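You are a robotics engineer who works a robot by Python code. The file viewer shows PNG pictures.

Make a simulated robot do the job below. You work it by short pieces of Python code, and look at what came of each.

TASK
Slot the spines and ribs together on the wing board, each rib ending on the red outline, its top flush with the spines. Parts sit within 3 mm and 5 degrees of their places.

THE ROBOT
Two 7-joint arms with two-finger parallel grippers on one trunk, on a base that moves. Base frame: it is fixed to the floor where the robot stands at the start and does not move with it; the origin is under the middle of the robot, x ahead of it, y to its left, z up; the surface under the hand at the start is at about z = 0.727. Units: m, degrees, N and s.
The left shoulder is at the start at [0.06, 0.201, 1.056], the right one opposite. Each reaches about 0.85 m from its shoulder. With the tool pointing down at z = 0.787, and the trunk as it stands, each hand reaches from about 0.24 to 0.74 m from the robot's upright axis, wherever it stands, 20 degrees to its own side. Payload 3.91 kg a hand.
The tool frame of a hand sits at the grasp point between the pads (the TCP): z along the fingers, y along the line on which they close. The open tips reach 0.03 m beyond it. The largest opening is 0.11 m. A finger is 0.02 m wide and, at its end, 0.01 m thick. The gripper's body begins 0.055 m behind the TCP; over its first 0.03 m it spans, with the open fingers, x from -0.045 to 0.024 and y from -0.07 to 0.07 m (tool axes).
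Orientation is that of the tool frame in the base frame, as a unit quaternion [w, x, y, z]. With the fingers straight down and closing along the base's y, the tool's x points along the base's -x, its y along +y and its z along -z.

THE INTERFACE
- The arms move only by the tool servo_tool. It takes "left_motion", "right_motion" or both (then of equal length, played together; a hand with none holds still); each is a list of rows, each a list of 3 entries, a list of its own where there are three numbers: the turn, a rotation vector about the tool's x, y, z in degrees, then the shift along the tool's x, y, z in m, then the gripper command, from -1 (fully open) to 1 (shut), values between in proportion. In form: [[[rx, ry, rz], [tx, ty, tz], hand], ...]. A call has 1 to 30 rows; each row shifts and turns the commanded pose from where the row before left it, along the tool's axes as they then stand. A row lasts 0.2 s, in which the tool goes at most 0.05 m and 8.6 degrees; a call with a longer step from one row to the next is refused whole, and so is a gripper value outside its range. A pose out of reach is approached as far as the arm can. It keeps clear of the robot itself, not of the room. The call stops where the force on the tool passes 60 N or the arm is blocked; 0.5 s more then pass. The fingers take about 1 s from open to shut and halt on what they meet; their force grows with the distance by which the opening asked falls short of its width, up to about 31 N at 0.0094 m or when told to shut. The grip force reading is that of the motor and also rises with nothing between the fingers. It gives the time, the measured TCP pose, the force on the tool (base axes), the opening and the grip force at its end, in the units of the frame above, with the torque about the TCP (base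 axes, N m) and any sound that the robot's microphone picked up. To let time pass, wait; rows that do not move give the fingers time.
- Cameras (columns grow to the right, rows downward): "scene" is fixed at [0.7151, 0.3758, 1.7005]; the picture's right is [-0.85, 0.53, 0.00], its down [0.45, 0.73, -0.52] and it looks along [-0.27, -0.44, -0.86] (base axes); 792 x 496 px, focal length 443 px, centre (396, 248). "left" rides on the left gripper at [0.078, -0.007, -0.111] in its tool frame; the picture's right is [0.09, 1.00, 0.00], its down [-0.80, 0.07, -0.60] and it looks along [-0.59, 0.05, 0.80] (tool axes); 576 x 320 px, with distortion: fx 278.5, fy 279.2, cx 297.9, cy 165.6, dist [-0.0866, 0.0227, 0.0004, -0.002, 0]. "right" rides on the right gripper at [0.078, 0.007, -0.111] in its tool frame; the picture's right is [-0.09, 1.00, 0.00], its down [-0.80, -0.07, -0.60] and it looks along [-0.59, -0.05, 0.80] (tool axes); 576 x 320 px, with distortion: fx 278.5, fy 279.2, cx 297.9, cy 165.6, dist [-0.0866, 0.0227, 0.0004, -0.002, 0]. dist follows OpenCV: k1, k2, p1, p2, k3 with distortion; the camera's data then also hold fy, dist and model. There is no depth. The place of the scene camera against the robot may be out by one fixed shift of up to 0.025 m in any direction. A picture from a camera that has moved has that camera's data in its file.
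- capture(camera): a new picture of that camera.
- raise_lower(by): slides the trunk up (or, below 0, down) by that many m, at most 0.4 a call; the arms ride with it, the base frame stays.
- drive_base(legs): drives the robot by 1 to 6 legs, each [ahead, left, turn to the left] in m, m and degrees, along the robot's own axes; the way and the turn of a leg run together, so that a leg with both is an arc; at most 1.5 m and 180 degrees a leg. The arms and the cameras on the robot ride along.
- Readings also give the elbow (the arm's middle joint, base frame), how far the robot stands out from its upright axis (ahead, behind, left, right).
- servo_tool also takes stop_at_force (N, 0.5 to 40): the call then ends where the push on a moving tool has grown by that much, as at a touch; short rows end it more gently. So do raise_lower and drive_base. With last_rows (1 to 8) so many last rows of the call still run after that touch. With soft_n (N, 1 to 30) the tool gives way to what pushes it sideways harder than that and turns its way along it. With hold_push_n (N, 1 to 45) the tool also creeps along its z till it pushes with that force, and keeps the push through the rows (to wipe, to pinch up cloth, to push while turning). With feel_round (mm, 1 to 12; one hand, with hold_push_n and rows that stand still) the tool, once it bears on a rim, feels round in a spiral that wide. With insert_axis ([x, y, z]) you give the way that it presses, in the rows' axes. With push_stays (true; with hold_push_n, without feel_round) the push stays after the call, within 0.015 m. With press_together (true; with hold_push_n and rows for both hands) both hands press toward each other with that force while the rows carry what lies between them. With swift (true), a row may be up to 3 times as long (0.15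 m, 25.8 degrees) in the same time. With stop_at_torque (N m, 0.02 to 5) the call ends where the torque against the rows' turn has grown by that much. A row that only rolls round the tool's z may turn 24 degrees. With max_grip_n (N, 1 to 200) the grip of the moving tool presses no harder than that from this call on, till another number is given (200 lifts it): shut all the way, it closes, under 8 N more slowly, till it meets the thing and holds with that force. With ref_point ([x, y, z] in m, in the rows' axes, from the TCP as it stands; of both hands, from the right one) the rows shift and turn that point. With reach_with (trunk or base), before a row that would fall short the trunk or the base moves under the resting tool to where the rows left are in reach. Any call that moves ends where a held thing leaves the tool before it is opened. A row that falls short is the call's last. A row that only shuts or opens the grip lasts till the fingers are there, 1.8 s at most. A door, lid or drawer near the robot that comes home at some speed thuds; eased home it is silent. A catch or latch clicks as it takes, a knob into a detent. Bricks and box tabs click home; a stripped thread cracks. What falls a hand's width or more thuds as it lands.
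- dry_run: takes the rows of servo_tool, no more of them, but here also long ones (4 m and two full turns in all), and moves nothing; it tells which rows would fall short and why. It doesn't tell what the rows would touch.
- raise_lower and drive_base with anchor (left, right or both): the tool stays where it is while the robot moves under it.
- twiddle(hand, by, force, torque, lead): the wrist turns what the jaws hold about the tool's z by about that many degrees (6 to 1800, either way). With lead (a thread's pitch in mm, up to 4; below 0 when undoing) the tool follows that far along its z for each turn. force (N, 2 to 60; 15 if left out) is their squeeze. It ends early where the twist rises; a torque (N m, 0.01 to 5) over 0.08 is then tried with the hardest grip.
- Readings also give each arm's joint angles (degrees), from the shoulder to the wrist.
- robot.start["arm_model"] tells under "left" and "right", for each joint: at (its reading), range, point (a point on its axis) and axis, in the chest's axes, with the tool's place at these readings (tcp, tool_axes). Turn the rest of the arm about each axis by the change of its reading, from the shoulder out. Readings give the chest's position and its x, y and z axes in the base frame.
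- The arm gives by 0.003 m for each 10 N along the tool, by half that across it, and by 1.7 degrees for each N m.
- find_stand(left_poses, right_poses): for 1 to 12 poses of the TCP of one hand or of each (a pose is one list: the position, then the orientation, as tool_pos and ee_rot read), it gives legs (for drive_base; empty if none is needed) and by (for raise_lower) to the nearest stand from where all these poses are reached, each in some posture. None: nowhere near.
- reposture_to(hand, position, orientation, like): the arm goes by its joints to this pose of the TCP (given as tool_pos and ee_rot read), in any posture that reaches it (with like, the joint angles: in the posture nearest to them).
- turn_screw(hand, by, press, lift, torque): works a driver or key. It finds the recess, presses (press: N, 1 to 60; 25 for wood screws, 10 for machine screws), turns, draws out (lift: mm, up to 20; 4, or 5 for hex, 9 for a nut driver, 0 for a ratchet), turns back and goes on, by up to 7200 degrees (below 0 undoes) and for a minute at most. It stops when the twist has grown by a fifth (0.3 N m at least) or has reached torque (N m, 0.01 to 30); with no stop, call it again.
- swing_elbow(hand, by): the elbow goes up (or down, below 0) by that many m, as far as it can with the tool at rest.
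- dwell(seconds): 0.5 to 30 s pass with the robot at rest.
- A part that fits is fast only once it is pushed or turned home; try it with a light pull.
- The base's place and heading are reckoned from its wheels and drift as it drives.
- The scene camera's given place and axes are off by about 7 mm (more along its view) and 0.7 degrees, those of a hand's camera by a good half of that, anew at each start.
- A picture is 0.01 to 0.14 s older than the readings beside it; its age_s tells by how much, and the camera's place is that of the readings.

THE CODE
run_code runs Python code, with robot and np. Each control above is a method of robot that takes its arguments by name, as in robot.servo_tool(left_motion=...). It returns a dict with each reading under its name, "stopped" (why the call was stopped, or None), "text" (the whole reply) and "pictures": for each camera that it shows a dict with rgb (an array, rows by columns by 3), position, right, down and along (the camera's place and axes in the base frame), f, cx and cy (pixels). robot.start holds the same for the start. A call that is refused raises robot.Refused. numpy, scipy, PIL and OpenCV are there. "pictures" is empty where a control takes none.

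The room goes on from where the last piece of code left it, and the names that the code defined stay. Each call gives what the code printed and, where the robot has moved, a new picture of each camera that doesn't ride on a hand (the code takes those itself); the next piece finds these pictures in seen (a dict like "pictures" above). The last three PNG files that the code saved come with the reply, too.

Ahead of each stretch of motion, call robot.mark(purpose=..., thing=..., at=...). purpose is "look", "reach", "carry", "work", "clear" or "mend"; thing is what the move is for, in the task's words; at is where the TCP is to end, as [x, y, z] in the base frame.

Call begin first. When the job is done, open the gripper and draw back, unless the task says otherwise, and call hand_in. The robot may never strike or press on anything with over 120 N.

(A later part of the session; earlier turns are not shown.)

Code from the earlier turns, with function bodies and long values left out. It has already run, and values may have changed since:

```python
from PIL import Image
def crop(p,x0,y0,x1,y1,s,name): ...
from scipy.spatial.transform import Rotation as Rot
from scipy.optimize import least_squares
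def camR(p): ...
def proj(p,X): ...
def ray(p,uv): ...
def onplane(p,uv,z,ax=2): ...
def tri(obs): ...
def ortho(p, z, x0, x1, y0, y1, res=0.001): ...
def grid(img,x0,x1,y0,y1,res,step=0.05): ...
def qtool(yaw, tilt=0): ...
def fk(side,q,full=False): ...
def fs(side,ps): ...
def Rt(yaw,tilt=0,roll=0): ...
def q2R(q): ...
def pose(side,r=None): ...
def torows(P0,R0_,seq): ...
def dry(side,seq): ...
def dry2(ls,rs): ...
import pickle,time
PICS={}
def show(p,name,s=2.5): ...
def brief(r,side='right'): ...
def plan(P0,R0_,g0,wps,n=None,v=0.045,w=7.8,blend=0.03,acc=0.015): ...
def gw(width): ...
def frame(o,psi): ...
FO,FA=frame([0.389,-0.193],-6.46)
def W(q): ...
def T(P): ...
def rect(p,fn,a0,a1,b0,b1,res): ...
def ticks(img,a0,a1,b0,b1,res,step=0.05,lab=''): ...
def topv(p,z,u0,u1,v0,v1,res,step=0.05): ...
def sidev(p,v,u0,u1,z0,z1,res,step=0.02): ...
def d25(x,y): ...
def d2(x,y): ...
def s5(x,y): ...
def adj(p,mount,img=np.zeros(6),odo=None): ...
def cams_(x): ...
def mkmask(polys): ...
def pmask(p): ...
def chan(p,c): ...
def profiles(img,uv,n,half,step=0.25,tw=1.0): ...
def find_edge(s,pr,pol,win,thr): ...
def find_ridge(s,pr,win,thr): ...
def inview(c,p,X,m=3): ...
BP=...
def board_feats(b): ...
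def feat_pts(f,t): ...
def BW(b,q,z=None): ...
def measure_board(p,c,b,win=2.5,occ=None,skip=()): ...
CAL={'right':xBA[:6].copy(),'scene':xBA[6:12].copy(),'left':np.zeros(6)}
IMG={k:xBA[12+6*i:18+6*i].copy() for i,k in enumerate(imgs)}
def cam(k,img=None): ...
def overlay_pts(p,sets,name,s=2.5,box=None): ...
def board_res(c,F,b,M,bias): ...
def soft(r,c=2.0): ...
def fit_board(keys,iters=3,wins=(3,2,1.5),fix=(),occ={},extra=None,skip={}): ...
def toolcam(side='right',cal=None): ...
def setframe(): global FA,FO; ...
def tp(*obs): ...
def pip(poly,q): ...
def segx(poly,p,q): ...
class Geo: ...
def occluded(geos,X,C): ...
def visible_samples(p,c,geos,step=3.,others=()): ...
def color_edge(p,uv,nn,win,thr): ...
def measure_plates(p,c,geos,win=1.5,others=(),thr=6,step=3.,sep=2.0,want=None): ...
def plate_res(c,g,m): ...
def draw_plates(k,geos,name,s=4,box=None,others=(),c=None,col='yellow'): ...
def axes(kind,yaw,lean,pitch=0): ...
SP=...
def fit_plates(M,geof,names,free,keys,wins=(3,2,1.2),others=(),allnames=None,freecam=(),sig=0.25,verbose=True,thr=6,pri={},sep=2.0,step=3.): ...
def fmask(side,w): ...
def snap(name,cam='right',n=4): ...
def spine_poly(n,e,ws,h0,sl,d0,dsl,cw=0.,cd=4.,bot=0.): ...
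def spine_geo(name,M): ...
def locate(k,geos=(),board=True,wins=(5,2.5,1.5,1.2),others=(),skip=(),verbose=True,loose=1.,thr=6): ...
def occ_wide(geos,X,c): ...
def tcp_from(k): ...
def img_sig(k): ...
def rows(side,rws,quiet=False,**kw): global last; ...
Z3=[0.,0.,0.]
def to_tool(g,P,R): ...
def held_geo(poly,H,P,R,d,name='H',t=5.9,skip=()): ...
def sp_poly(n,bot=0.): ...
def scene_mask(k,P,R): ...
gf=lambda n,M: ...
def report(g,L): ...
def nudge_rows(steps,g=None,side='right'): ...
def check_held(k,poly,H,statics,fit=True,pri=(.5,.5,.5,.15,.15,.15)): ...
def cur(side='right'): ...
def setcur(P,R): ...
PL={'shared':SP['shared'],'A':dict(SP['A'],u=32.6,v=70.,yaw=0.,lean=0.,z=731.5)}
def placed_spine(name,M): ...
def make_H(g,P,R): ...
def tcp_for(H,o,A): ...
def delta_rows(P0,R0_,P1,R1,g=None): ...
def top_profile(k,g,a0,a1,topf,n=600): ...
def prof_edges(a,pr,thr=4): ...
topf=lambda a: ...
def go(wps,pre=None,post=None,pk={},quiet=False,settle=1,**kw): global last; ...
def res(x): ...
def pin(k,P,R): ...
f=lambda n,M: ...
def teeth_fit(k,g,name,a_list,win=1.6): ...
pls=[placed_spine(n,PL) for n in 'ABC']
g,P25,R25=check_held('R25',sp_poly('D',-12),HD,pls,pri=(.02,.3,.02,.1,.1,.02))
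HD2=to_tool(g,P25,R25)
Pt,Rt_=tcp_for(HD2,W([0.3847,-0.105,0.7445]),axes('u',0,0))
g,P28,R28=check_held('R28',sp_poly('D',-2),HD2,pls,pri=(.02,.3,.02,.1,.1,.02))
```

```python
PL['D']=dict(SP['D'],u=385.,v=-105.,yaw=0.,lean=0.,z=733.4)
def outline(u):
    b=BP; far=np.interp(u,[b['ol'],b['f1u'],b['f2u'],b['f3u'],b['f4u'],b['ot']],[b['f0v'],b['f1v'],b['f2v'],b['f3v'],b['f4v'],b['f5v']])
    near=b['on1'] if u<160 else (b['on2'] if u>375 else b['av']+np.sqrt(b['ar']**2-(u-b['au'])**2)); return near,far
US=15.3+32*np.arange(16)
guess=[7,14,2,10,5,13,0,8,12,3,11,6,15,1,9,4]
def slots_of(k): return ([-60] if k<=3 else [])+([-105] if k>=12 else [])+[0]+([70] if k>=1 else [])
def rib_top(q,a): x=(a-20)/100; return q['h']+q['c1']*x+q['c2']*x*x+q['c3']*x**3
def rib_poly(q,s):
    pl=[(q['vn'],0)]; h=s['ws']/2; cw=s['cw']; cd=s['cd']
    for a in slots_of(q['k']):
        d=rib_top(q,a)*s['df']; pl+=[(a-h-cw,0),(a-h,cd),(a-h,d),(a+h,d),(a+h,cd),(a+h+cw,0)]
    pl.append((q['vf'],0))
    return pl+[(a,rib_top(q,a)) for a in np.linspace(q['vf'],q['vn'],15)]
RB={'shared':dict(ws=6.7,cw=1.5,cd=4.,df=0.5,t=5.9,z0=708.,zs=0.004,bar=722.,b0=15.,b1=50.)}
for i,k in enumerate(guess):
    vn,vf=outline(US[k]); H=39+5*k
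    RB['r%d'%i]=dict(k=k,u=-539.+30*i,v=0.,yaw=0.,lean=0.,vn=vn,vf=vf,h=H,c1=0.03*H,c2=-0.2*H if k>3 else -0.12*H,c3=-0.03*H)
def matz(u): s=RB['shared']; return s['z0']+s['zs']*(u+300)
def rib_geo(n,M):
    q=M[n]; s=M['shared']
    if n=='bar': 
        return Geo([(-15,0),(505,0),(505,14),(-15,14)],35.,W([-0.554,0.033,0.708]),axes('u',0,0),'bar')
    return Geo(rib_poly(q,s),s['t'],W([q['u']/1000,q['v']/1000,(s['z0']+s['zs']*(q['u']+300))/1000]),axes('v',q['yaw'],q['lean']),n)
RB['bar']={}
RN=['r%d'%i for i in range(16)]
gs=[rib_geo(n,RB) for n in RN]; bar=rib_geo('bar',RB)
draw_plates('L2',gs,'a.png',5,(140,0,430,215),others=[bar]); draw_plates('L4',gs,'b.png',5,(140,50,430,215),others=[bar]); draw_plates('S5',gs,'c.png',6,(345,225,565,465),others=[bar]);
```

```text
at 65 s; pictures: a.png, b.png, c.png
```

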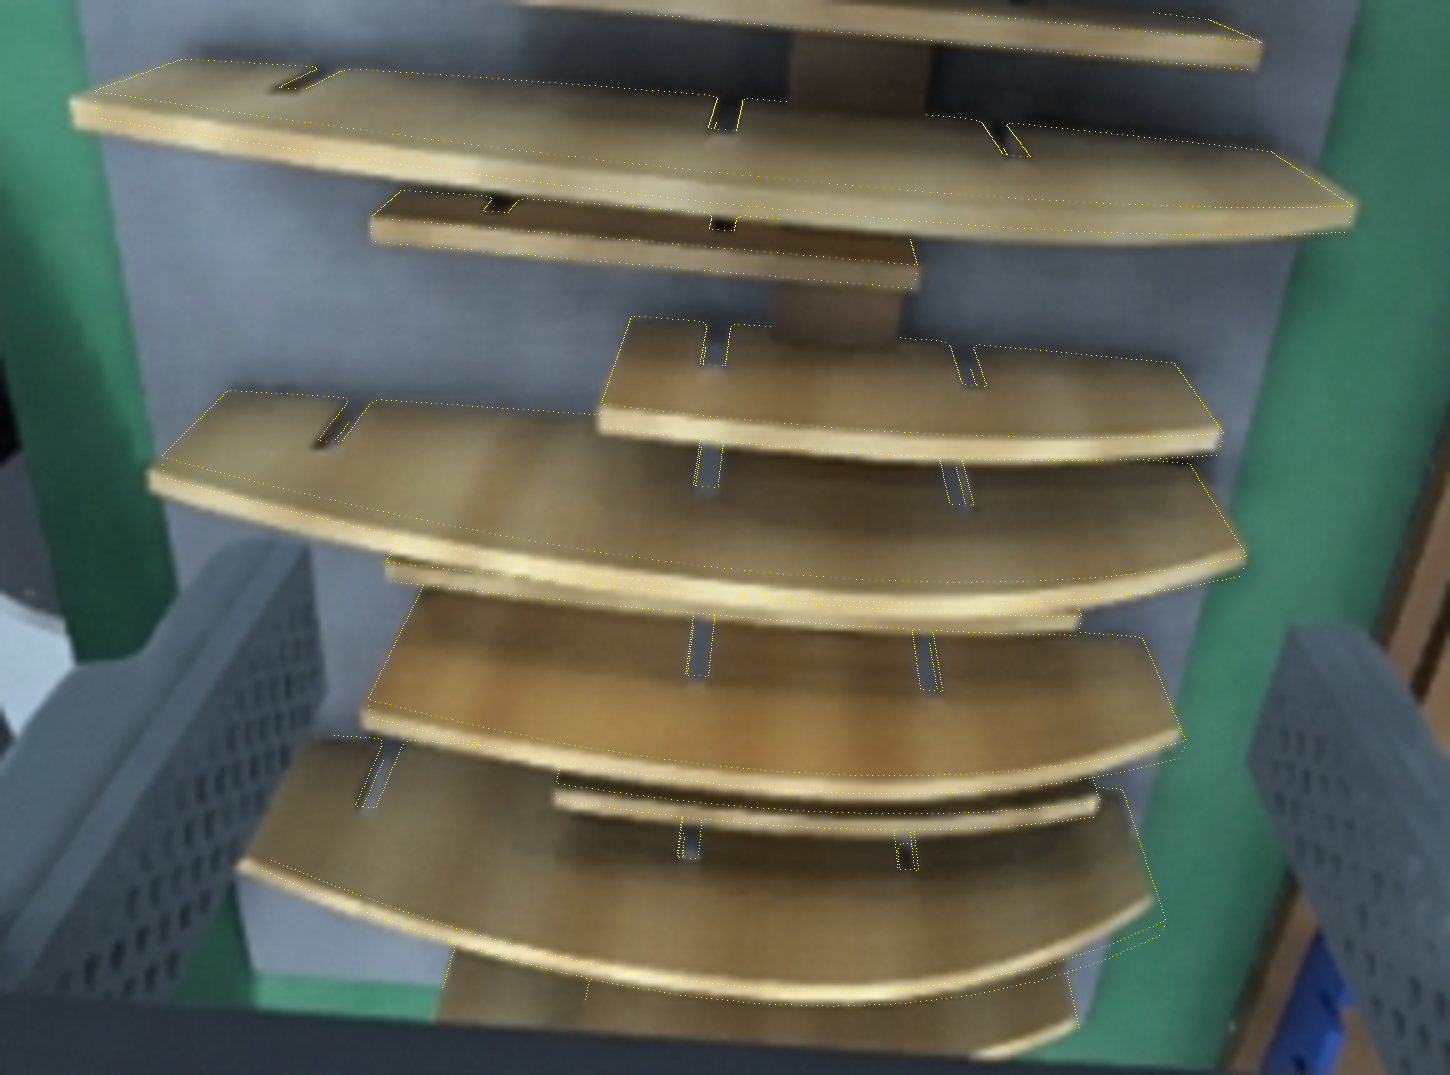

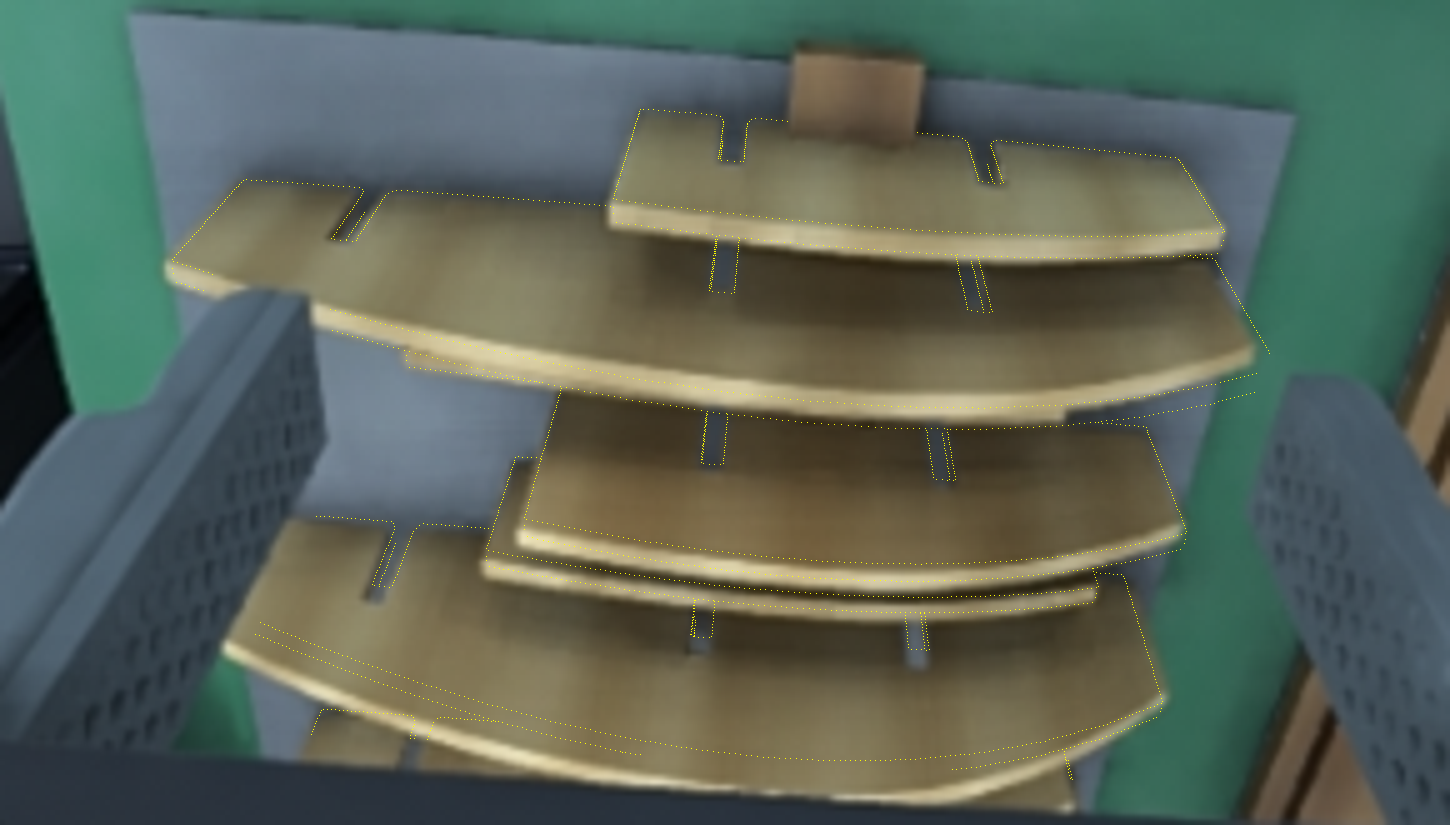

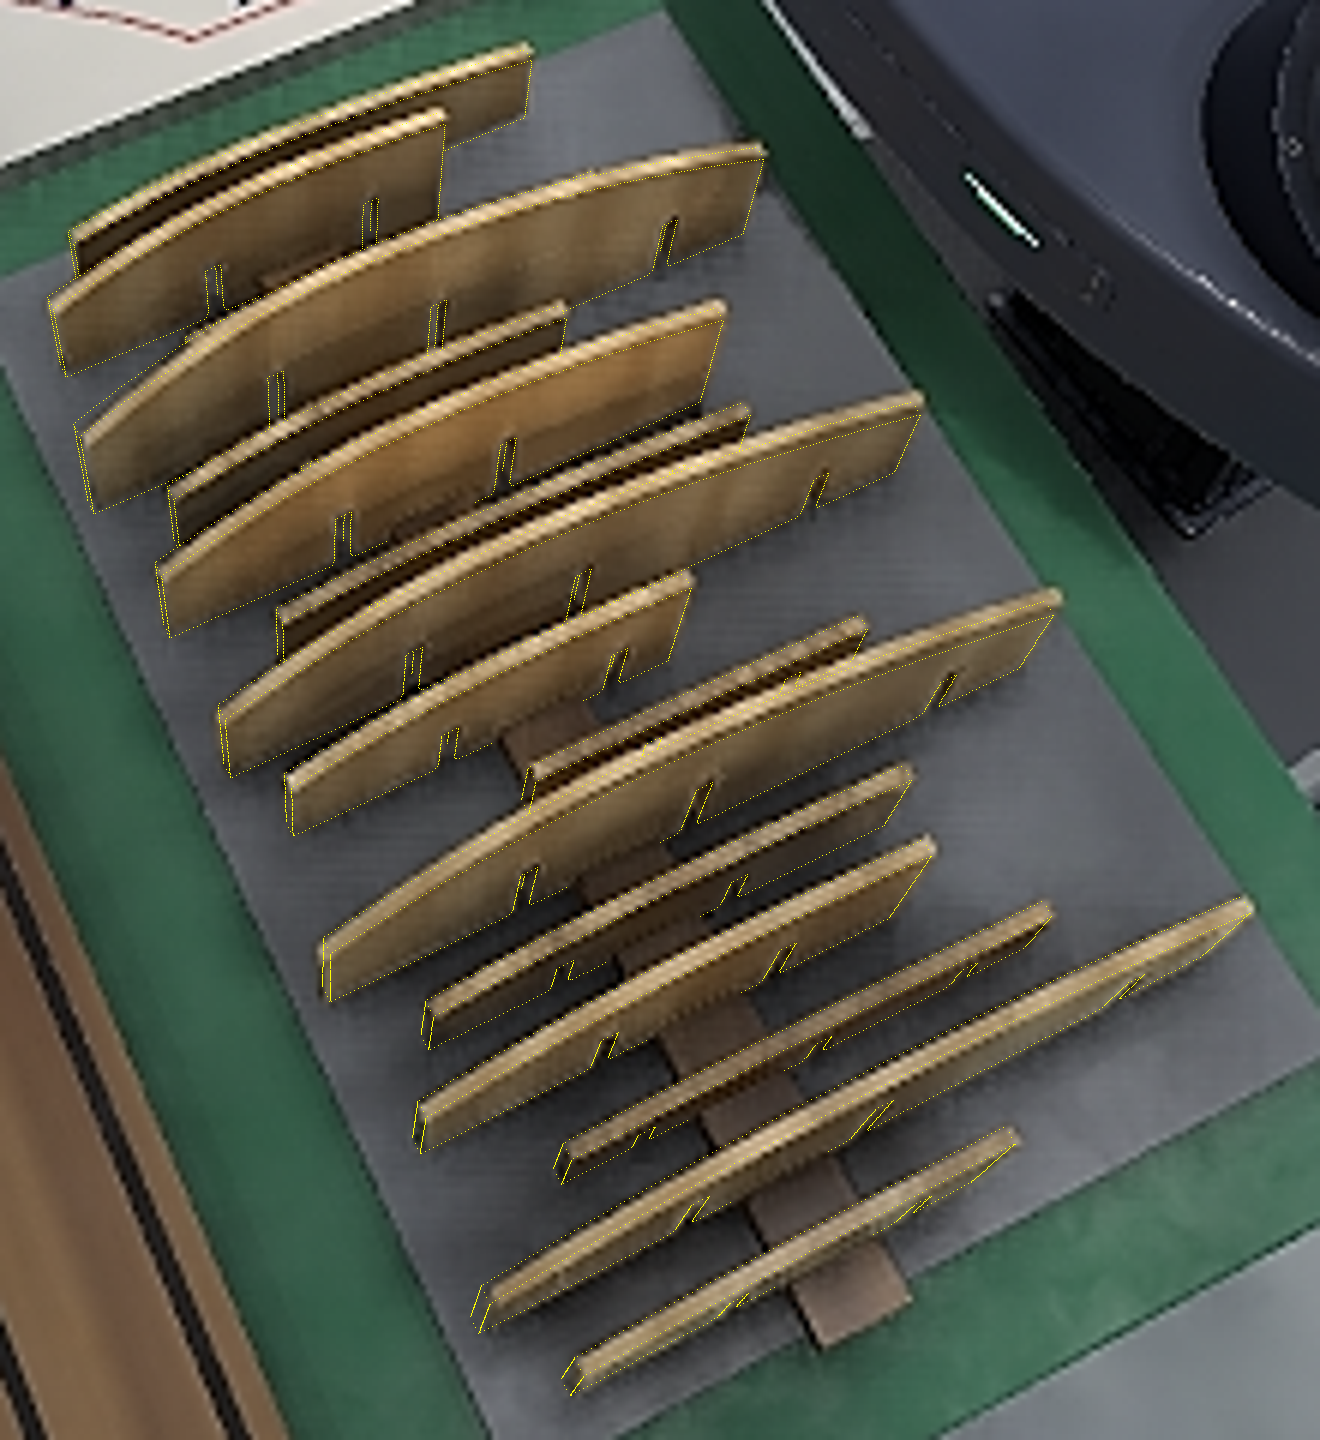

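```python
guess=[7,13,2,10,5,15,0,8,12,3,11,6,14,1,9,4]
for i,k in enumerate(guess):
    vn,vf=outline(US[k]); H=39+5*k
    RB['r%d'%i]=dict(k=k,u=-539.+30*i,v=0.,yaw=0.,lean=0.,vn=vn,vf=vf,h=H,c1=-0.0*H,c2=-0.21*H if k>3 else -0.12*H,c3=-0.03*H)
def fit_sep(M,geof,names,freef,keys,wins,others=(),allnames=None,**kw):
    """each plate on its own, sharing the measuring"""
    for win in wins:
        geos=[geof(n,M) for n in (allnames or names)]
        ms={k:measure_plates(PICS[k],cam(k),geos,win,others,want=names,sep=kw.get('sep',2.),step=kw.get('step',3.),thr=kw.get('thr',6)) for k in keys}; cs={k:cam(k) for k in keys}; out={}
        for n in names:
            fr=freef(n); x0=np.array([M[n][b] for b,_,_ in fr]); mu=np.array([m for _,m,_ in fr]); sg=np.array([s for _,_,s in fr])
            def res(x):
                M[n].update(zip([b for b,_,_ in fr],x)); g=geof(n,M)
                return np.concatenate([soft(plate_res(cs[k],g,ms[k][n])/(0.25*max(1,win/1.5)))*0.6 for k in keys if n in ms[k]]+[(x-mu)/sg])
            s=least_squares(res,x0,max_nfev=10); res(s.x); out[n]=(dict(zip([b for b,_,_ in fr],np.sqrt(np.diag(np.linalg.inv(s.jac.T@s.jac))))),len(s.fun),np.median(np.abs(s.fun))/0.6*0.25*1.48)
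    return out,ms
RB0={n:dict(RB[n]) for n in RN}
def rfree(n):
    q=RB0[n]; return [('u',q['u'],2),('v',0,2),('yaw',0,.6),('lean',0,1),('vn',q['vn'],4),('vf',q['vf'],4),('h',q['h'],6),('c1',q['c1'],4),('c2',q['c2'],5),('c3',q['c3'],2)]
RK=['S5','L0','L1','L2','L3','L4','L5','R0','R1','R22']
t0=time.time()
out,ms=fit_sep(RB,rib_geo,RN,rfree,RK,(3,2,1.3),others=[bar],step=4.)
print(time.time()-t0)
def rtable(names=RN,out=None):
    for n in sorted(names,key=lambda n:RB[n]['k']):
        q=RB[n]; vn,vf=outline(US[q['k']])
        print(f"{n:4s} k={q['k']:2d} u={q['u']:7.2f} v={q['v']:5.2f} yaw={q['yaw']:5.2f} lean={q['lean']:5.2f} vn={q['vn']:6.1f}({q['vn']-vn:4.1f}) vf={q['vf']:6.1f}({q['vf']-vf:4.1f}) hB={rib_top(q,0):5.1f}({rib_top(q,0)-38.45-4.96*q['k']:4.1f}) hA={rib_top(q,70):5.1f}({rib_top(q,70)-43-4.77*(q['k']-1):4.1f}) c={q['c1']:.1f},{q['c2']:.1f},{q['c3']:.1f}",(out[n][1],round(out[n][2],2),round(out[n][0]['v'],2)) if out else '')
rtable(out=out)
```

```text
34.732850313186646
r6   k= 0 u=-359.65 v= 0.47 yaw=-0.16 lean= 0.37 vn= -89.1( 0.0) vf=  50.7( 0.0) hB= 42.2( 3.8) hA= 41.6( 3.3) c=1.0,-6.0,-1.2 (219, np.float64(0.16), np.float64(0.28))
r13  k= 1 u=-150.29 v=-0.04 yaw=-1.57 lean= 2.71 vn= -89.2(-0.1) vf=  92.2(-0.7) hB= 45.8( 2.4) hA= 40.4(-2.6) c=-5.7,-8.2,1.9 (107, np.float64(0.3), np.float64(0.33))
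r2   k= 2 u=-478.61 v= 0.29 yaw=-0.21 lean=-1.21 vn= -89.7(-0.6) vf= 101.4( 0.4) hB= 52.2( 3.8) hA= 49.1( 1.3) c=-1.6,-9.1,-0.5 (357, np.float64(0.22), np.float64(0.17))
r9   k= 3 u=-269.04 v=-0.23 yaw=-0.55 lean= 0.12 vn= -88.8( 0.3) vf= 109.7( 0.7) hB= 56.2( 2.9) hA= 53.5( 1.0) c=0.4,-11.3,-4.4 (388, np.float64(0.33), np.float64(0.35))
r15  k= 4 u= -90.82 v= 0.67 yaw= 0.29 lean= 1.06 vn= -89.3(-0.3) vf= 118.6( 1.5) hB= 63.0( 4.7) hA= 58.6( 1.3) c=0.1,-17.0,-6.7 (317, np.float64(0.31), np.float64(0.22))
r4   k= 5 u=-419.08 v=-0.67 yaw=-0.24 lean=-0.41 vn= -65.4( 1.1) vf= 124.0( 1.6) hB= 67.4( 4.1) hA= 64.3( 2.2) c=0.7,-14.2,-4.7 (475, np.float64(0.24), np.float64(0.78))
r11  k= 6 u=-208.25 v= 1.10 yaw=-0.30 lean=-0.97 vn= -40.4(-0.7) vf= 125.3(-0.8) hB= 72.9( 4.7) hA= 69.9( 3.1) c=1.8,-16.2,-5.9 (391, np.float64(0.35), np.float64(0.22))
r0   k= 7 u=-537.99 v= 0.26 yaw= 0.11 lean=-1.05 vn= -28.1(-0.5) vf= 130.1( 0.3) hB= 76.8( 3.6) hA= 74.4( 2.8) c=2.6,-15.7,-6.8 (370, np.float64(0.31), np.float64(0.11))
r7   k= 8 u=-328.81 v=-0.12 yaw=-0.17 lean=-0.39 vn= -24.8( 0.5) vf= 133.9( 0.5) hB= 81.8( 3.6) hA= 78.1( 1.7) c=1.4,-19.7,-3.7 (535, np.float64(0.32), np.float64(0.11))
r14  k= 9 u=-118.14 v= 0.48 yaw= 0.03 lean=-0.91 vn= -33.4(-1.4) vf= 136.1(-1.0) hB= 87.2( 4.1) hA= 84.8( 3.6) c=4.2,-21.8,-5.5 (506, np.float64(0.26), np.float64(0.1))
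r3   k=10 u=-448.98 v= 0.22 yaw=-0.15 lean=-0.32 vn= -50.8(-0.7) vf= 141.2( 0.5) hB= 92.3( 4.3) hA= 88.1( 2.1) c=0.9,-19.5,-6.0 (660, np.float64(0.32), np.float64(0.07))
r10  k=11 u=-238.03 v= 0.26 yaw=-0.05 lean= 0.15 vn= -91.8(-1.2) vf= 143.8( 0.1) hB= 93.9( 0.9) hA= 90.7(-0.0) c=3.0,-20.5,-7.3 (804, np.float64(0.36), np.float64(0.1))
r8   k=12 u=-298.37 v=-0.19 yaw=-0.29 lean=-0.47 vn=-145.0( 0.2) vf= 146.7( 1.4) hB=106.7( 8.7) hA=101.2( 5.7) c=0.3,-23.6,-5.2 (929, np.float64(0.38), np.float64(0.09))
r1   k=13 u=-509.37 v= 0.21 yaw=-0.09 lean=-0.25 vn=-145.1( 0.1) vf= 145.5(-1.4) hB=103.0( 0.0) hA= 97.6(-2.7) c=-0.1,-22.2,-4.9 (843, np.float64(0.26), np.float64(0.06))
r12  k=14 u=-178.03 v= 0.11 yaw=-0.16 lean= 0.08 vn=-145.8(-0.6) vf= 148.9( 0.4) hB=109.8( 1.9) hA=105.2( 0.1) c=2.1,-24.7,-6.5 (899, np.float64(0.43), np.float64(0.09))
r5   k=15 u=-389.06 v= 0.15 yaw=-0.10 lean=-0.20 vn=-145.4(-0.2) vf= 150.0(-0.1) hB=117.4( 4.6) hA=111.4( 1.6) c=0.2,-25.8,-5.5 (1140, np.float64(0.34), np.float64(0.06))
at 65 s; pictures: none, as the robot has not moved
```

```python
from scipy.sparse import lil_matrix
guess=[7,12,2,10,5,15,0,8,13,3,11,6,14,1,9,4]
RB['shared'].update(x0=22.,cn=0.18,cf=0.29,z0=709.5,zs=0.003)
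def rib_top(q,a):
    s=RB['shared']; x=(np.asarray(a,float)-s['x0'])/100; return q['h']*(1-np.where(x<0,s['cn'],s['cf'])*x*x)
for i,k in enumerate(guess):
    vn,vf=outline(US[k]); RB['r%d'%i]=dict(k=k,u=-538.8+30*i,v=0.2,yaw=-0.13,lean=0.,vn=vn,vf=vf,h=41.+5*k)
RB0={n:dict(RB[n]) for n in RN}
def joint_fit(M,geof,names,freef,shared,keys,wins,freecam,others=(),mounts=(),step=4.,fixed=(),thr=6):
    for win in wins:
        geos=[geof(n,M) for n in names]+list(fixed)
        ms={k:measure_plates(PICS[k],cam(k),geos,win,others,step=step,thr=thr) for k in keys}
        var=[('shared',b,m,s) for b,m,s in shared]+[(n,b,m,s) for n in names for b,m,s in freef(n)]; nv=len(var); nc=nv+6*len(freecam)
        x0=np.r_[[M[a][b] for a,b,_,_ in var],np.concatenate([IMG.get(k,np.zeros(6)) for k in freecam]+[CAL[c] for c in mounts]+[[]])]
        mu=np.r_[[v[2] for v in var],np.concatenate([IMGMU.get(k,np.zeros(6)) for k in freecam]+[np.zeros(6) for c in mounts]+[[]])]
        sg=np.r_[[v[3] for v in var],np.concatenate([img_sig(k) for k in freecam]+[[.5,.5,.5,4,4,4] for c in mounts]+[[]])]
        blocks=[(k,n) for k in keys for n in ms[k]]; fx={g.name:g for g in fixed}
        def put(x):
            for (a,b,_,_),v in zip(var,x): M[a][b]=v
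            for i,k in enumerate(freecam): IMG[k]=x[nv+6*i:nv+6*i+6].copy()
            for i,c in enumerate(mounts): CAL[c]=x[nc+6*i:nc+6*i+6].copy()
        def raw(x):
            put(x); gs={n:geof(n,M) for n in names}; gs.update(fx); cs={k:cam(k) for k in keys}
            return np.concatenate([plate_res(cs[k],gs[n],ms[k][n]) for k,n in blocks])
        offs=np.r_[0,np.cumsum([len(ms[k][n]['uv']) for k,n in blocks])]
        rn=np.concatenate([[n]*len(ms[k][n]['uv']) for k,n in blocks]); rk=np.concatenate([[k]*len(ms[k][n]['uv']) for k,n in blocks]); rc=np.array([PICS[k]['cam'] for k in rk])
        groups={}
        for j,(a,b,_,_) in enumerate(var): groups.setdefault(('s' if a=='shared' else 'r',b),[]).append((j,np.ones(len(rn),bool) if a=='shared' else rn==a))
        for i,k in enumerate(freecam):
            for d in range(6): groups.setdefault(('c',d),[]).append((nv+6*i+d,rk==k))
        for i,c in enumerate(mounts):
            for d in range(6): groups.setdefault(('m',d),[]).append((nc+6*i+d,rc==c))
        x=x0.copy(); sig=0.25*max(1,win/1.5)
        for it in range(4):
            r=raw(x); 
            if it%2==0:
                J=np.zeros((len(r),len(x)))
                for gname,mem in groups.items():
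                    x2=x.copy()
                    for j,_ in mem: x2[j]+=sg[j]*0.01
                    dr=raw(x2)-r
                    for j,m in mem: J[m,j]=dr[m]/(sg[j]*0.01)
            w=0.36/sig**2/(1+(r/sig/2)**2); Hs=J.T@(J*w[:,None])+np.diag(1/sg**2)
            x=x-np.linalg.solve(Hs,J.T@(w*r)+(x-mu)/sg**2)
        r=raw(x)
    sd=np.sqrt(np.diag(np.linalg.inv(Hs)))
    print({k:(int((rk==k).sum()),round(float(np.median(np.abs(r[rk==k]))*1.48),2)) for k in keys if (rk==k).any()})
    print(' '.join(f"{b}={M[a][b]:.3f}({s:.2f})" for (a,b,_,_),s in zip(var,sd) if a=='shared'))
    for k in freecam: print(k,IMG[k].round(2),end='; ')
    for c in mounts: print(c,CAL[c].round(2))
    print()
    return {n:({b:s for (a,b,_,_),s in zip(var,sd) if a==n},int((rn==n).sum()),float(np.median(np.abs(r[rn==n]))*1.48) if (rn==n).any() else 0) for n in names},ms
IMGMU={'L0':IMG['R0'].copy()}
def rfree(n):
    q=RB0[n]; return [('u',q['u'],1),('v',0.2,1),('yaw',-0.13,.3),('lean',0,.5),('vn',q['vn'],1),('vf',q['vf'],1),('h',q['h'],3)]
SH=[('x0',22,20),('cn',.18,.05),('cf',.29,.05),('z0',709.5,3),('zs',0.002,0.003),('ws',6.6,.5),('cw',1.8,1),('cd',5,2),('df',.5,.05),('t',5.9,.3)]
RK=['S5','L0','L1','L2','L3','L4','L5','R0','R1','R16','R22','R23']
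def rtable(names=RN,out=None):
    for n in sorted(names,key=lambda n:RB[n]['k']):
        q=RB[n]; vn,vf=outline(US[q['k']]); i=int(n[1:])
        print(f"{n:4s} k={q['k']:2d} u={q['u']:7.2f}({q['u']+539-30*i:4.1f}) v={q['v']:5.2f} yaw={q['yaw']:5.2f} lean={q['lean']:5.2f} vn={q['vn']:6.1f}({q['vn']-vn:4.1f}) vf={q['vf']:6.1f}({q['vf']-vf:4.1f}) h={q['h']:5.1f} dB={rib_top(q,0)-38.45-4.96*q['k']:4.1f} dA={rib_top(q,70)-43-4.77*(q['k']-1):4.1f}",(out[n][1],round(out[n][2],2)) if out else '')
t0=time.time()
out,ms=joint_fit(RB,rib_geo,RN,rfree,SH,RK,(2.5,1.5,1.2),['L0','L1','L2','L3','L4','L5','R22','R23'],others=[bar],mounts=('left',))
print(time.time()-t0); rtable(out=out)
gs=[rib_geo(n,RB) for n in RN]
draw_plates('L2',gs,'a.png',5,(140,0,430,215),others=[bar]); draw_plates('R22',gs,'b.png',6,(0,0,200,230),others=[bar]); draw_plates('L5',gs,'c.png',7,(195,0,415,140),others=[bar]);
```

```text
{'S5': (1871, 0.11), 'L0': (1467, 0.14), 'L1': (1100, 0.14), 'L2': (1186, 0.15), 'L3': (1204, 0.16), 'L4': (677, 0.16), 'L5': (296, 0.3), 'R0': (481, 0.12), 'R1': (610, 0.15), 'R16': (98, 0.39), 'R22': (517, 0.18), 'R23': (217, 0.2)}
x0=35.072(0.20) cn=0.130(0.00) cf=0.371(0.00) z0=712.636(0.10) zs=-0.000(0.00) ws=7.003(0.04) cw=2.109(0.26) cd=5.027(0.90) df=0.505(0.00) t=5.989(0.01)
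L0 [ 0.04  0.03  0.04 -1.06  1.36 -0.42]; L1 [-0.06  0.03 -0.02  0.05  1.31  0.73]; L2 [ 0.07 -0.03 -0.06 -0.92  0.52  0.82]; L3 [ 0.02 -0.1  -0.05  0.17  0.33  0.62]; L4 [ 0.01 -0.01  0.03 -0.28  0.34 -0.94]; L5 [-0.1   0.17 -0.01 -0.33 -1.    0.7 ]; R22 [-0.02 -0.06 -0.09 -0.09  1.38  1.78]; R23 [-0.08 -0.02 -0.05 -0.17  1.15  1.06]; left [-0.07 -0.2  -0.1  -0.48  0.57 -3.79]

31.668002128601074
r6   k= 0 u=-359.67(-0.7) v=-0.23 yaw=-0.06 lean=-0.31 vn= -88.9( 0.2) vf=  51.0( 0.3) h= 39.5 dB= 0.4 dA=-0.6 (214, 0.12)
r13  k= 1 u=-149.33(-0.3) v= 0.64 yaw=-0.13 lean=-0.42 vn= -89.1( 0.0) vf=  92.3(-0.6) h= 44.6 dB= 0.5 dA=-0.4 (148, 0.14)
r2   k= 2 u=-479.45(-0.4) v= 0.00 yaw=-0.04 lean=-0.68 vn= -89.2(-0.1) vf= 100.9(-0.1) h= 49.6 dB= 0.4 dA=-0.4 (355, 0.14)
r9   k= 3 u=-269.63(-0.6) v= 0.21 yaw=-0.04 lean=-0.20 vn= -89.7(-0.6) vf= 108.6(-0.4) h= 54.8 dB= 0.6 dA=-0.3 (380, 0.14)
r15  k= 4 u= -89.31(-0.3) v= 0.11 yaw=-0.14 lean=-0.31 vn= -89.0( 0.0) vf= 116.8(-0.2) h= 59.7 dB= 0.4 dA=-0.3 (411, 0.18)
r4   k= 5 u=-419.76(-0.8) v=-0.17 yaw= 0.02 lean=-0.18 vn= -65.9( 0.6) vf= 122.5( 0.1) h= 64.7 dB= 0.4 dA=-0.3 (475, 0.11)
r11  k= 6 u=-209.50(-0.5) v= 0.10 yaw=-0.03 lean=-0.22 vn= -39.6( 0.1) vf= 125.7(-0.3) h= 69.7 dB= 0.4 dA=-0.3 (432, 0.13)
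r0   k= 7 u=-539.60(-0.6) v=-0.09 yaw= 0.04 lean=-0.33 vn= -27.6(-0.1) vf= 129.5(-0.2) h= 74.6 dB= 0.2 dA=-0.4 (364, 0.15)
r7   k= 8 u=-329.50(-0.5) v=-0.24 yaw=-0.01 lean=-0.33 vn= -25.1( 0.1) vf= 133.6( 0.2) h= 79.9 dB= 0.5 dA=-0.1 (593, 0.14)
r14  k= 9 u=-119.60(-0.6) v= 0.03 yaw=-0.19 lean=-0.08 vn= -32.1(-0.0) vf= 137.0(-0.1) h= 84.7 dB= 0.3 dA=-0.3 (602, 0.19)
r3   k=10 u=-449.76(-0.8) v=-0.09 yaw= 0.02 lean=-0.12 vn= -50.3(-0.1) vf= 140.7(-0.0) h= 89.8 dB= 0.3 dA=-0.2 (659, 0.14)
r10  k=11 u=-239.51(-0.5) v=-0.04 yaw=-0.02 lean=-0.17 vn= -90.9(-0.3) vf= 143.6(-0.1) h= 94.8 dB= 0.3 dA=-0.2 (986, 0.14)
r1   k=12 u=-509.73(-0.7) v=-0.18 yaw= 0.02 lean=-0.18 vn=-144.9( 0.3) vf= 145.2(-0.1) h= 99.8 dB= 0.2 dA=-0.2 (867, 0.14)
r8   k=13 u=-299.68(-0.7) v=-0.11 yaw=-0.05 lean=-0.16 vn=-145.0( 0.2) vf= 146.9( 0.0) h=104.9 dB= 0.3 dA=-0.1 (1017, 0.16)
r12  k=14 u=-179.69(-0.7) v= 0.00 yaw=-0.04 lean=-0.01 vn=-145.0( 0.2) vf= 148.4(-0.1) h=109.8 dB= 0.1 dA=-0.2 (1074, 0.16)
r5   k=15 u=-389.72(-0.7) v=-0.09 yaw=-0.01 lean=-0.13 vn=-145.2( 0.0) vf= 150.1(-0.1) h=114.9 dB= 0.2 dA=-0.1 (1147, 0.13)
at 65 s; pictures: a.png, b.png, c.png
```

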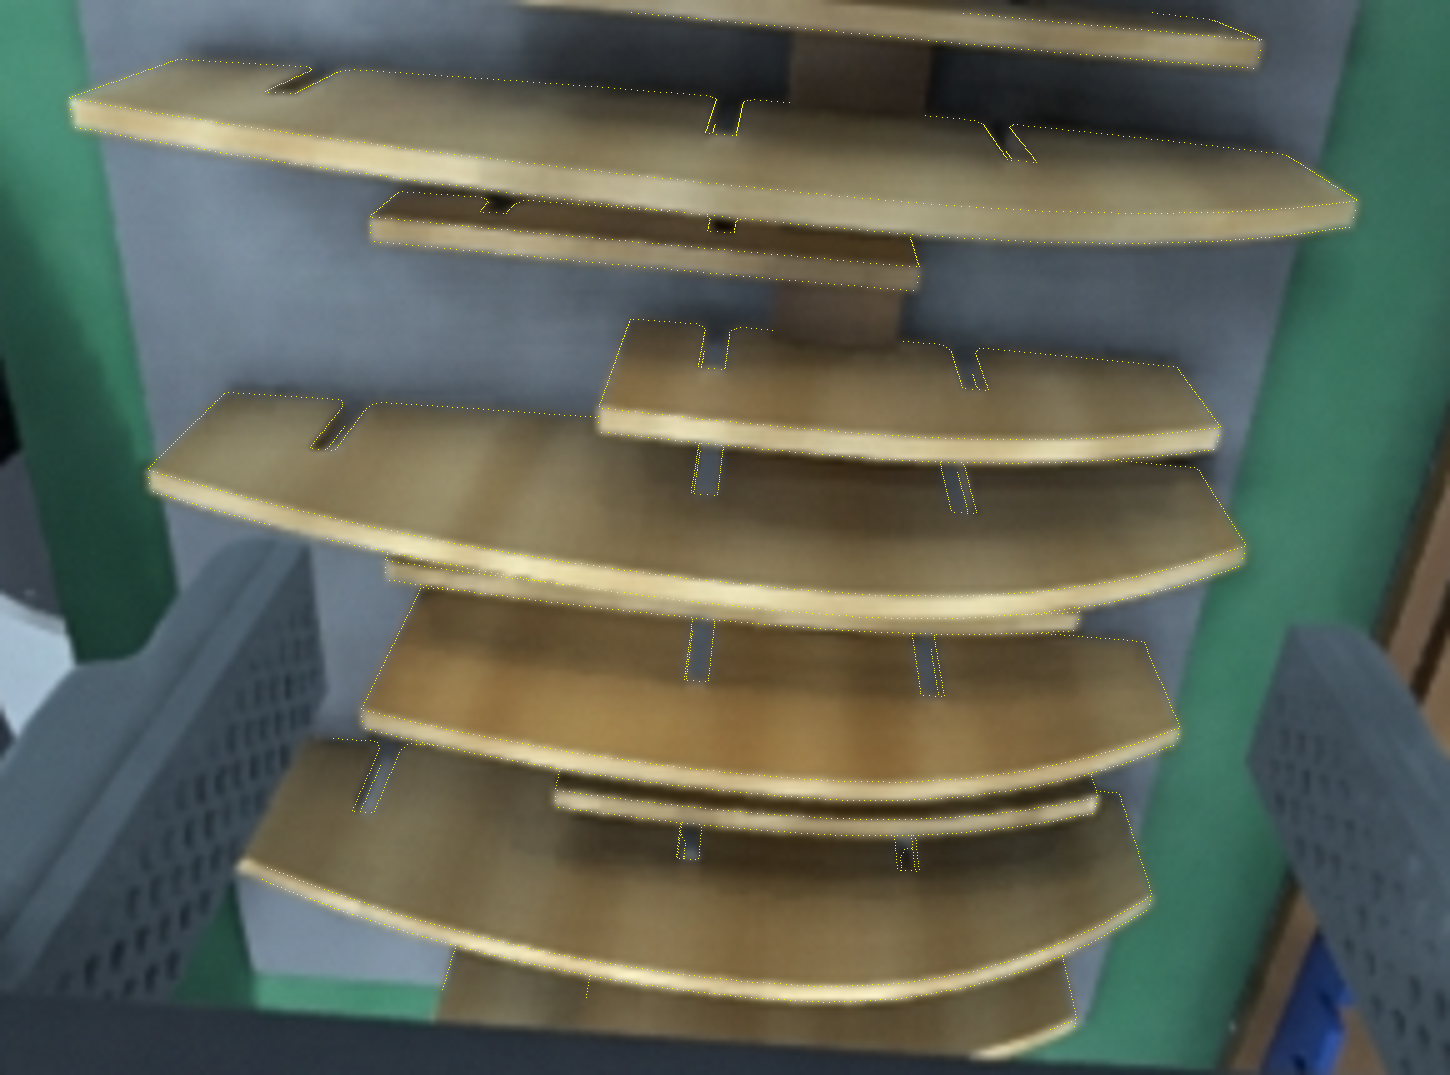

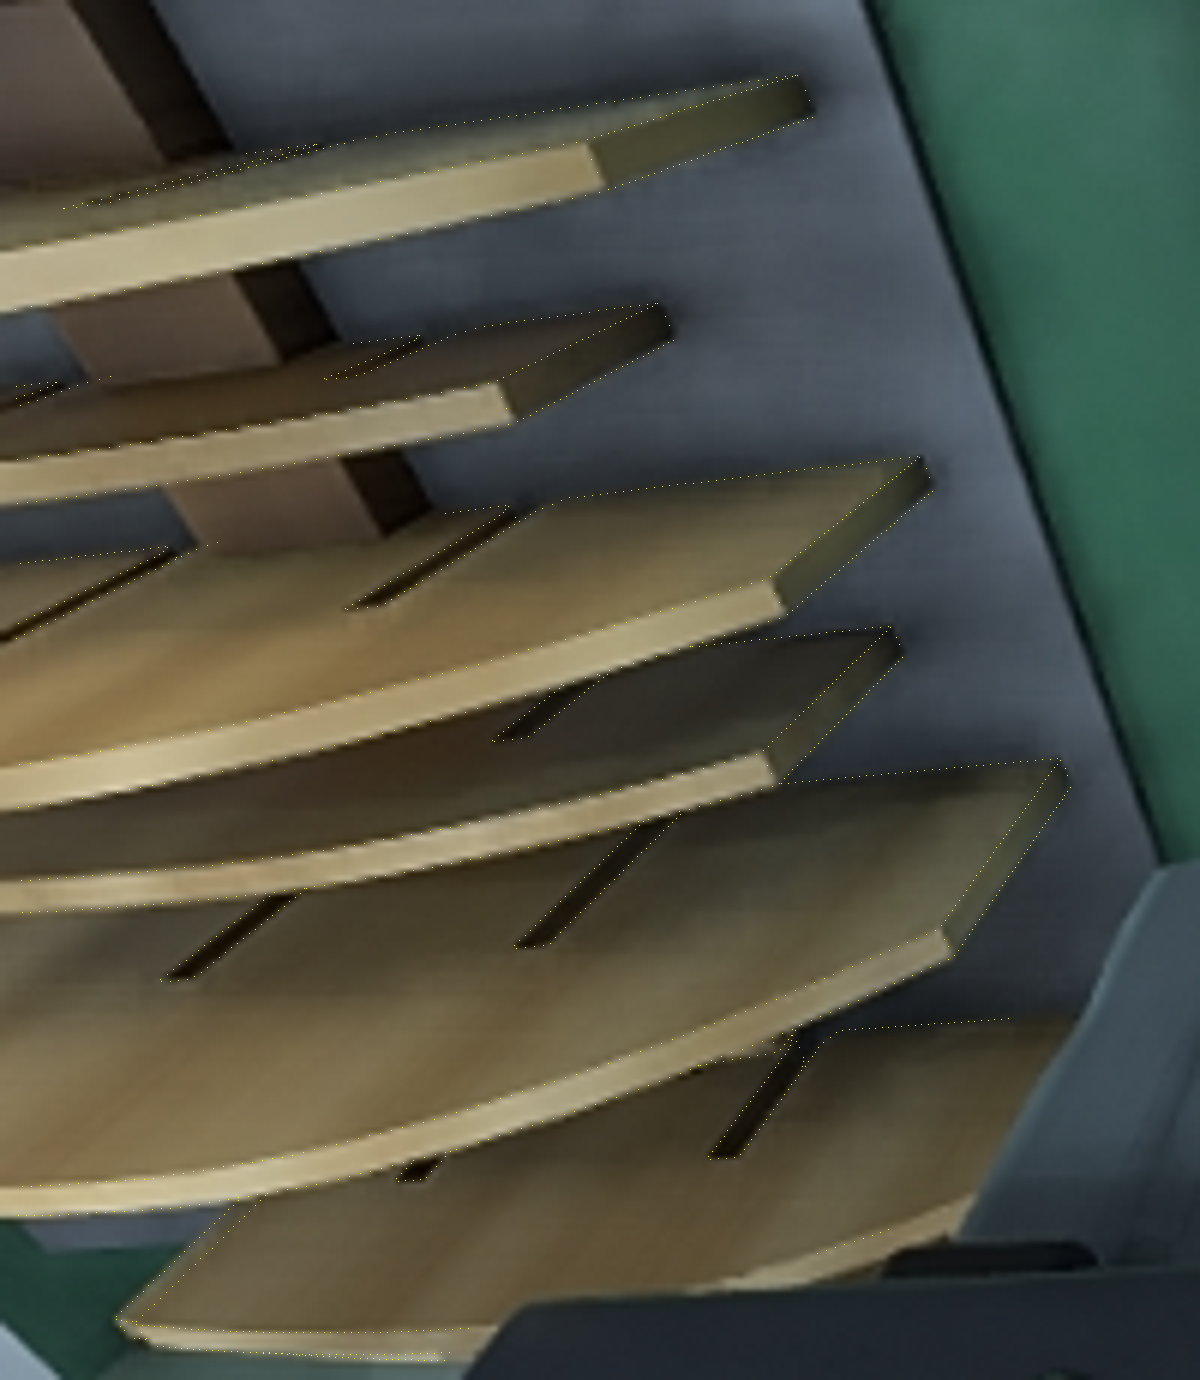

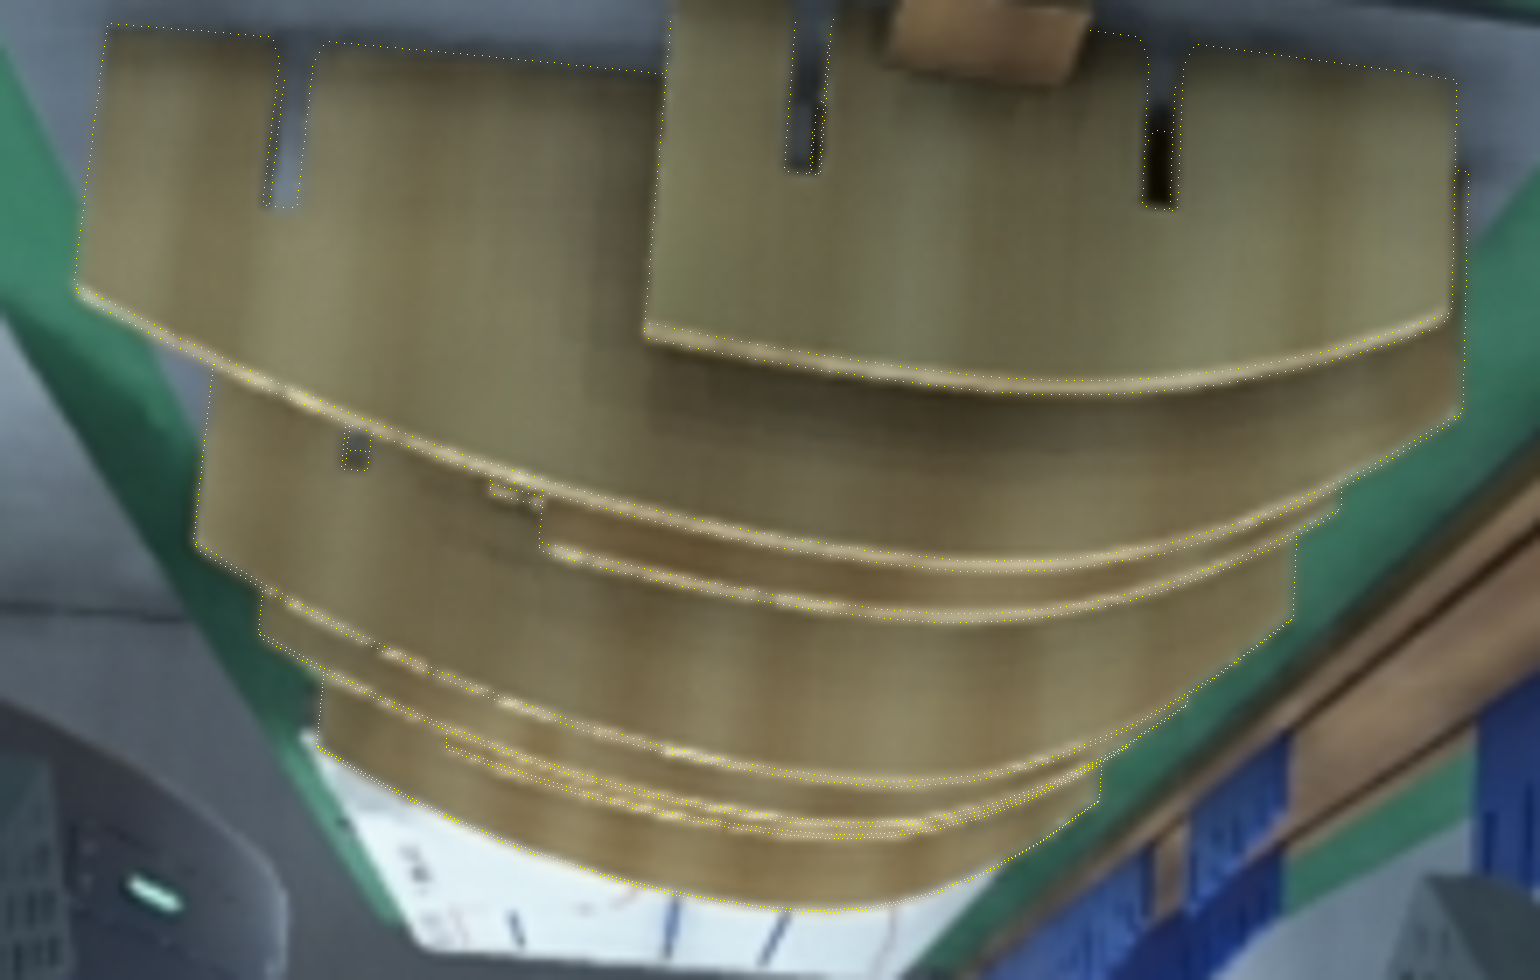

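```python
RKM={'bar':dict(v=33.,t=35.,h=12.,ws=7.,u=-539.6,e0=23.,e1=23.),'mat':dict(v=-5.,t=330.,u0=-559.,u1=-69.,h=3.)}
Z0=RB['shared']['z0']
def rack_geo(n,M):
    q=M[n]
    if n=='bar':
        pl=[(-q['e0'],0),(450+q['e1'],0),(450+q['e1'],q['h'])]
        for i in range(15,-1,-1): a=30*i; h=q['ws']/2; pl+=[(a+h,q['h']),(a+h,0.05),(a-h,0.05),(a-h,q['h'])]
        pl.append((-q['e0'],q['h']))
        return Geo(pl,q['t'],W([q['u']/1000,q['v']/1000,Z0/1000]),axes('u',0,0),'bar',skip=(0,))
    return Geo([(q['u0'],-q['h']),(q['u1'],-q['h']),(q['u1'],0),(q['u0'],0)],q['t'],W([0,q['v']/1000,Z0/1000]),axes('u',0,0),'mat')
gs=[rib_geo(n,RB) for n in RN]
draw_plates('R22',[rack_geo(n,RKM) for n in RKM],'a.png',6,(0,0,200,150),others=gs)
print(tp(('L4',d25(748,150)),('L5',d25(806,24)),('S5',np.array([345+822/6,225+1352/6])-.5)))
print(tp(('L4',d25(811,156)),('L5',d25(871,32)),('S5',np.array([345+910/6,225+1300/6])-.5)))
print(tp(('L4',d25(748,150)),('L5',d25(806,24)),('S5',np.array([345+910/6,225+1300/6])-.5)))
print(tp(('L4',d25(811,156)),('L5',d25(871,32)),('S5',np.array([345+822/6,225+1352/6])-.5)))
print(tp(('R0',d25(976,158)),('R1',d2(726,29))),tp(('R0',d25(969,214)),('R1',d2(721,80))))
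tc=toolcam()
for nm,uv in dict(tipL_out=(722,345),tipL_in=(768,340),stepL_in=(694,412),stepL_out=(655,428),tipR_out=(1030,322),tipR_in=(975,320),stepR_in=(1050,393),stepR_out=(1086,397),upR=(1150,590),upL=(580,612)).items():
    print(nm,(onplane(tc,np.array(uv)/3-.5,0.01,0)*1000).round(1))
```

```text
(array([-564.8,   26.6,  730.6]), [array([8.4, 3.6]), array([10.5, -5.8]), array([10.3, -6.9])])
(array([-572.8,   38.1,  752.7]), [array([-6.5,  0.9]), array([-6.3,  4.3]), array([-5.2,  6.9])])
(array([-567.8,   15.8,  739.9]), [array([0.5, 2.6]), array([ 2.1, -1.6]), array([2., 0.])])
(array([-568.3,   49.3,  740.1]), [array([1.1, 2.4]), array([ 2.1, -1.8]), array([ 2.1, -0.5])])
(array([-63. ,  16.8, 717.3]), [array([ 0.2, -0.1]), array([-0.2,  0.1])]) (array([-62.2,  49.2, 727.6]), [array([ 0.1, -0.1]), array([-0.1,  0.1])])
tipL_out [ 10.  -26.1  25.4]
tipL_in [ 10.  -17.8  25.9]
stepL_in [ 10.  -26.7   2.4]
stepL_out [ 10.  -32.1  -1.5]
tipR_out [10.  28.8 24.8]
tipR_in [10.  19.3 27.2]
stepR_in [10.  28.4 -0.1]
stepR_out [10.  33.5 -2.1]
upR [ 10.   32.8 -43.8]
upL [ 10.  -31.9 -41.4]
at 65 s; pictures: a.png
```

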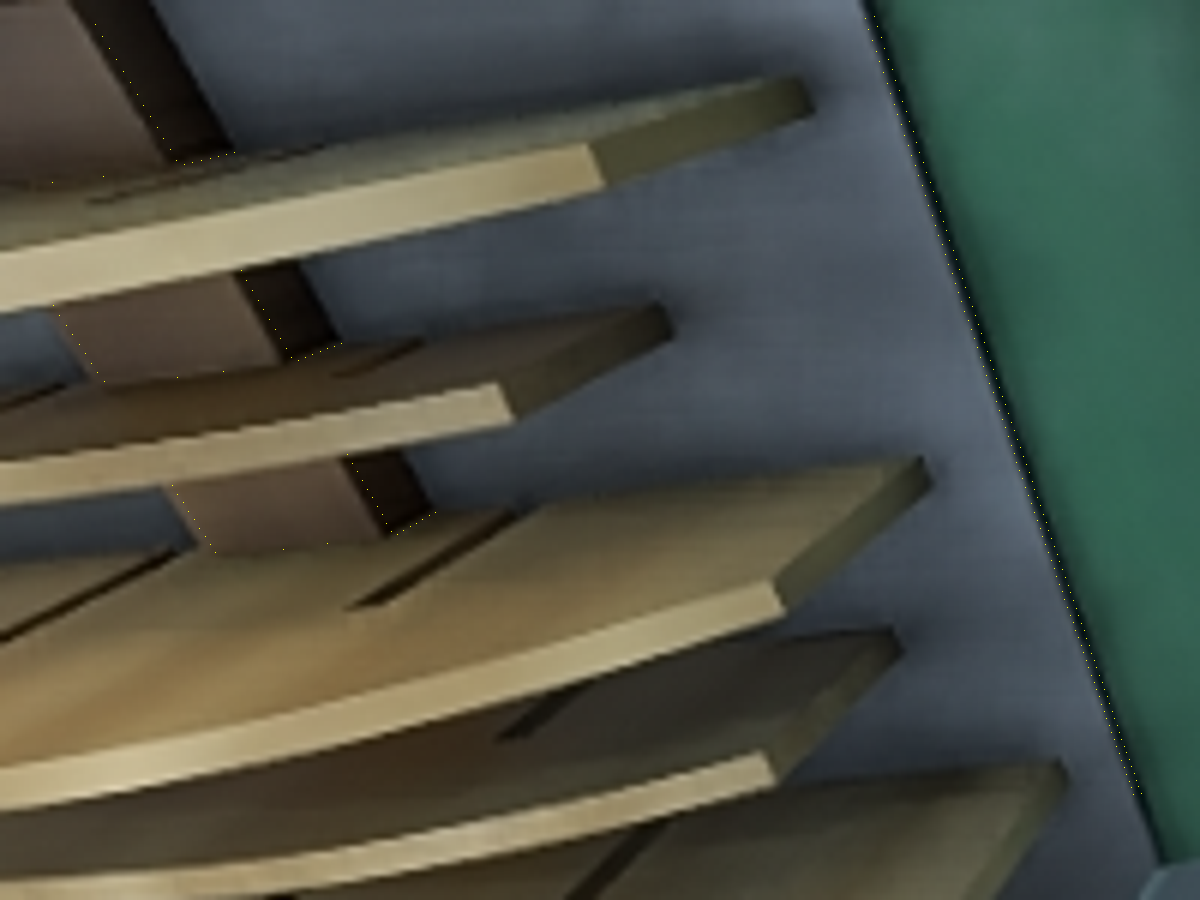

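```python
RKM['bar'].update(e0=26.,e1=26.)
ms=fit_plates(RKM,rack_geo,['bar','mat'],[('bar','v',2),('bar','t',2),('bar','h',4),('bar','e0',4),('bar','e1',4),('mat','v',2),('mat','t',3),('mat','u0',2),('mat','u1',2),('mat','h',1)],['S5','L0','L1','L2','L3','L4','L5','R0','R1','R16','R22'],wins=(3,2,1.2),others=gs)
rk=[rack_geo(n,RKM) for n in RKM]
im1=draw_plates('L4',rk,None,8,(260,45,420,100),others=gs); im2=draw_plates('L5',rk,None,8,(280,0,440,40),others=gs); im3=draw_plates('R0',rk,None,8,(340,40,500,150),others=gs)
Image.fromarray(np.vstack([np.array(i) for i in(im1,im2,im3)])).save('a.png')
```

```text
{'S5': (553, 0.19), 'L0': (137, 0.24), 'L1': (136, 0.2), 'L2': (151, 0.12), 'L3': (151, 0.13), 'L4': (108, 0.15), 'L5': (67, 0.68), 'R0': (33, 0.22), 'R1': (72, 0.17), 'R16': (1, 0.73), 'R22': (129, 0.31)}
 bar: v=32.464(0.04) t=34.581(0.08) h=13.352(0.10) e0=26.819(0.26) e1=23.782(0.27) 
 mat: v=-5.276(0.03) t=329.151(0.06) u0=-559.141(0.34) u1=-70.260(0.47) h=1.596(0.15)
at 65 s; pictures: a.png
```

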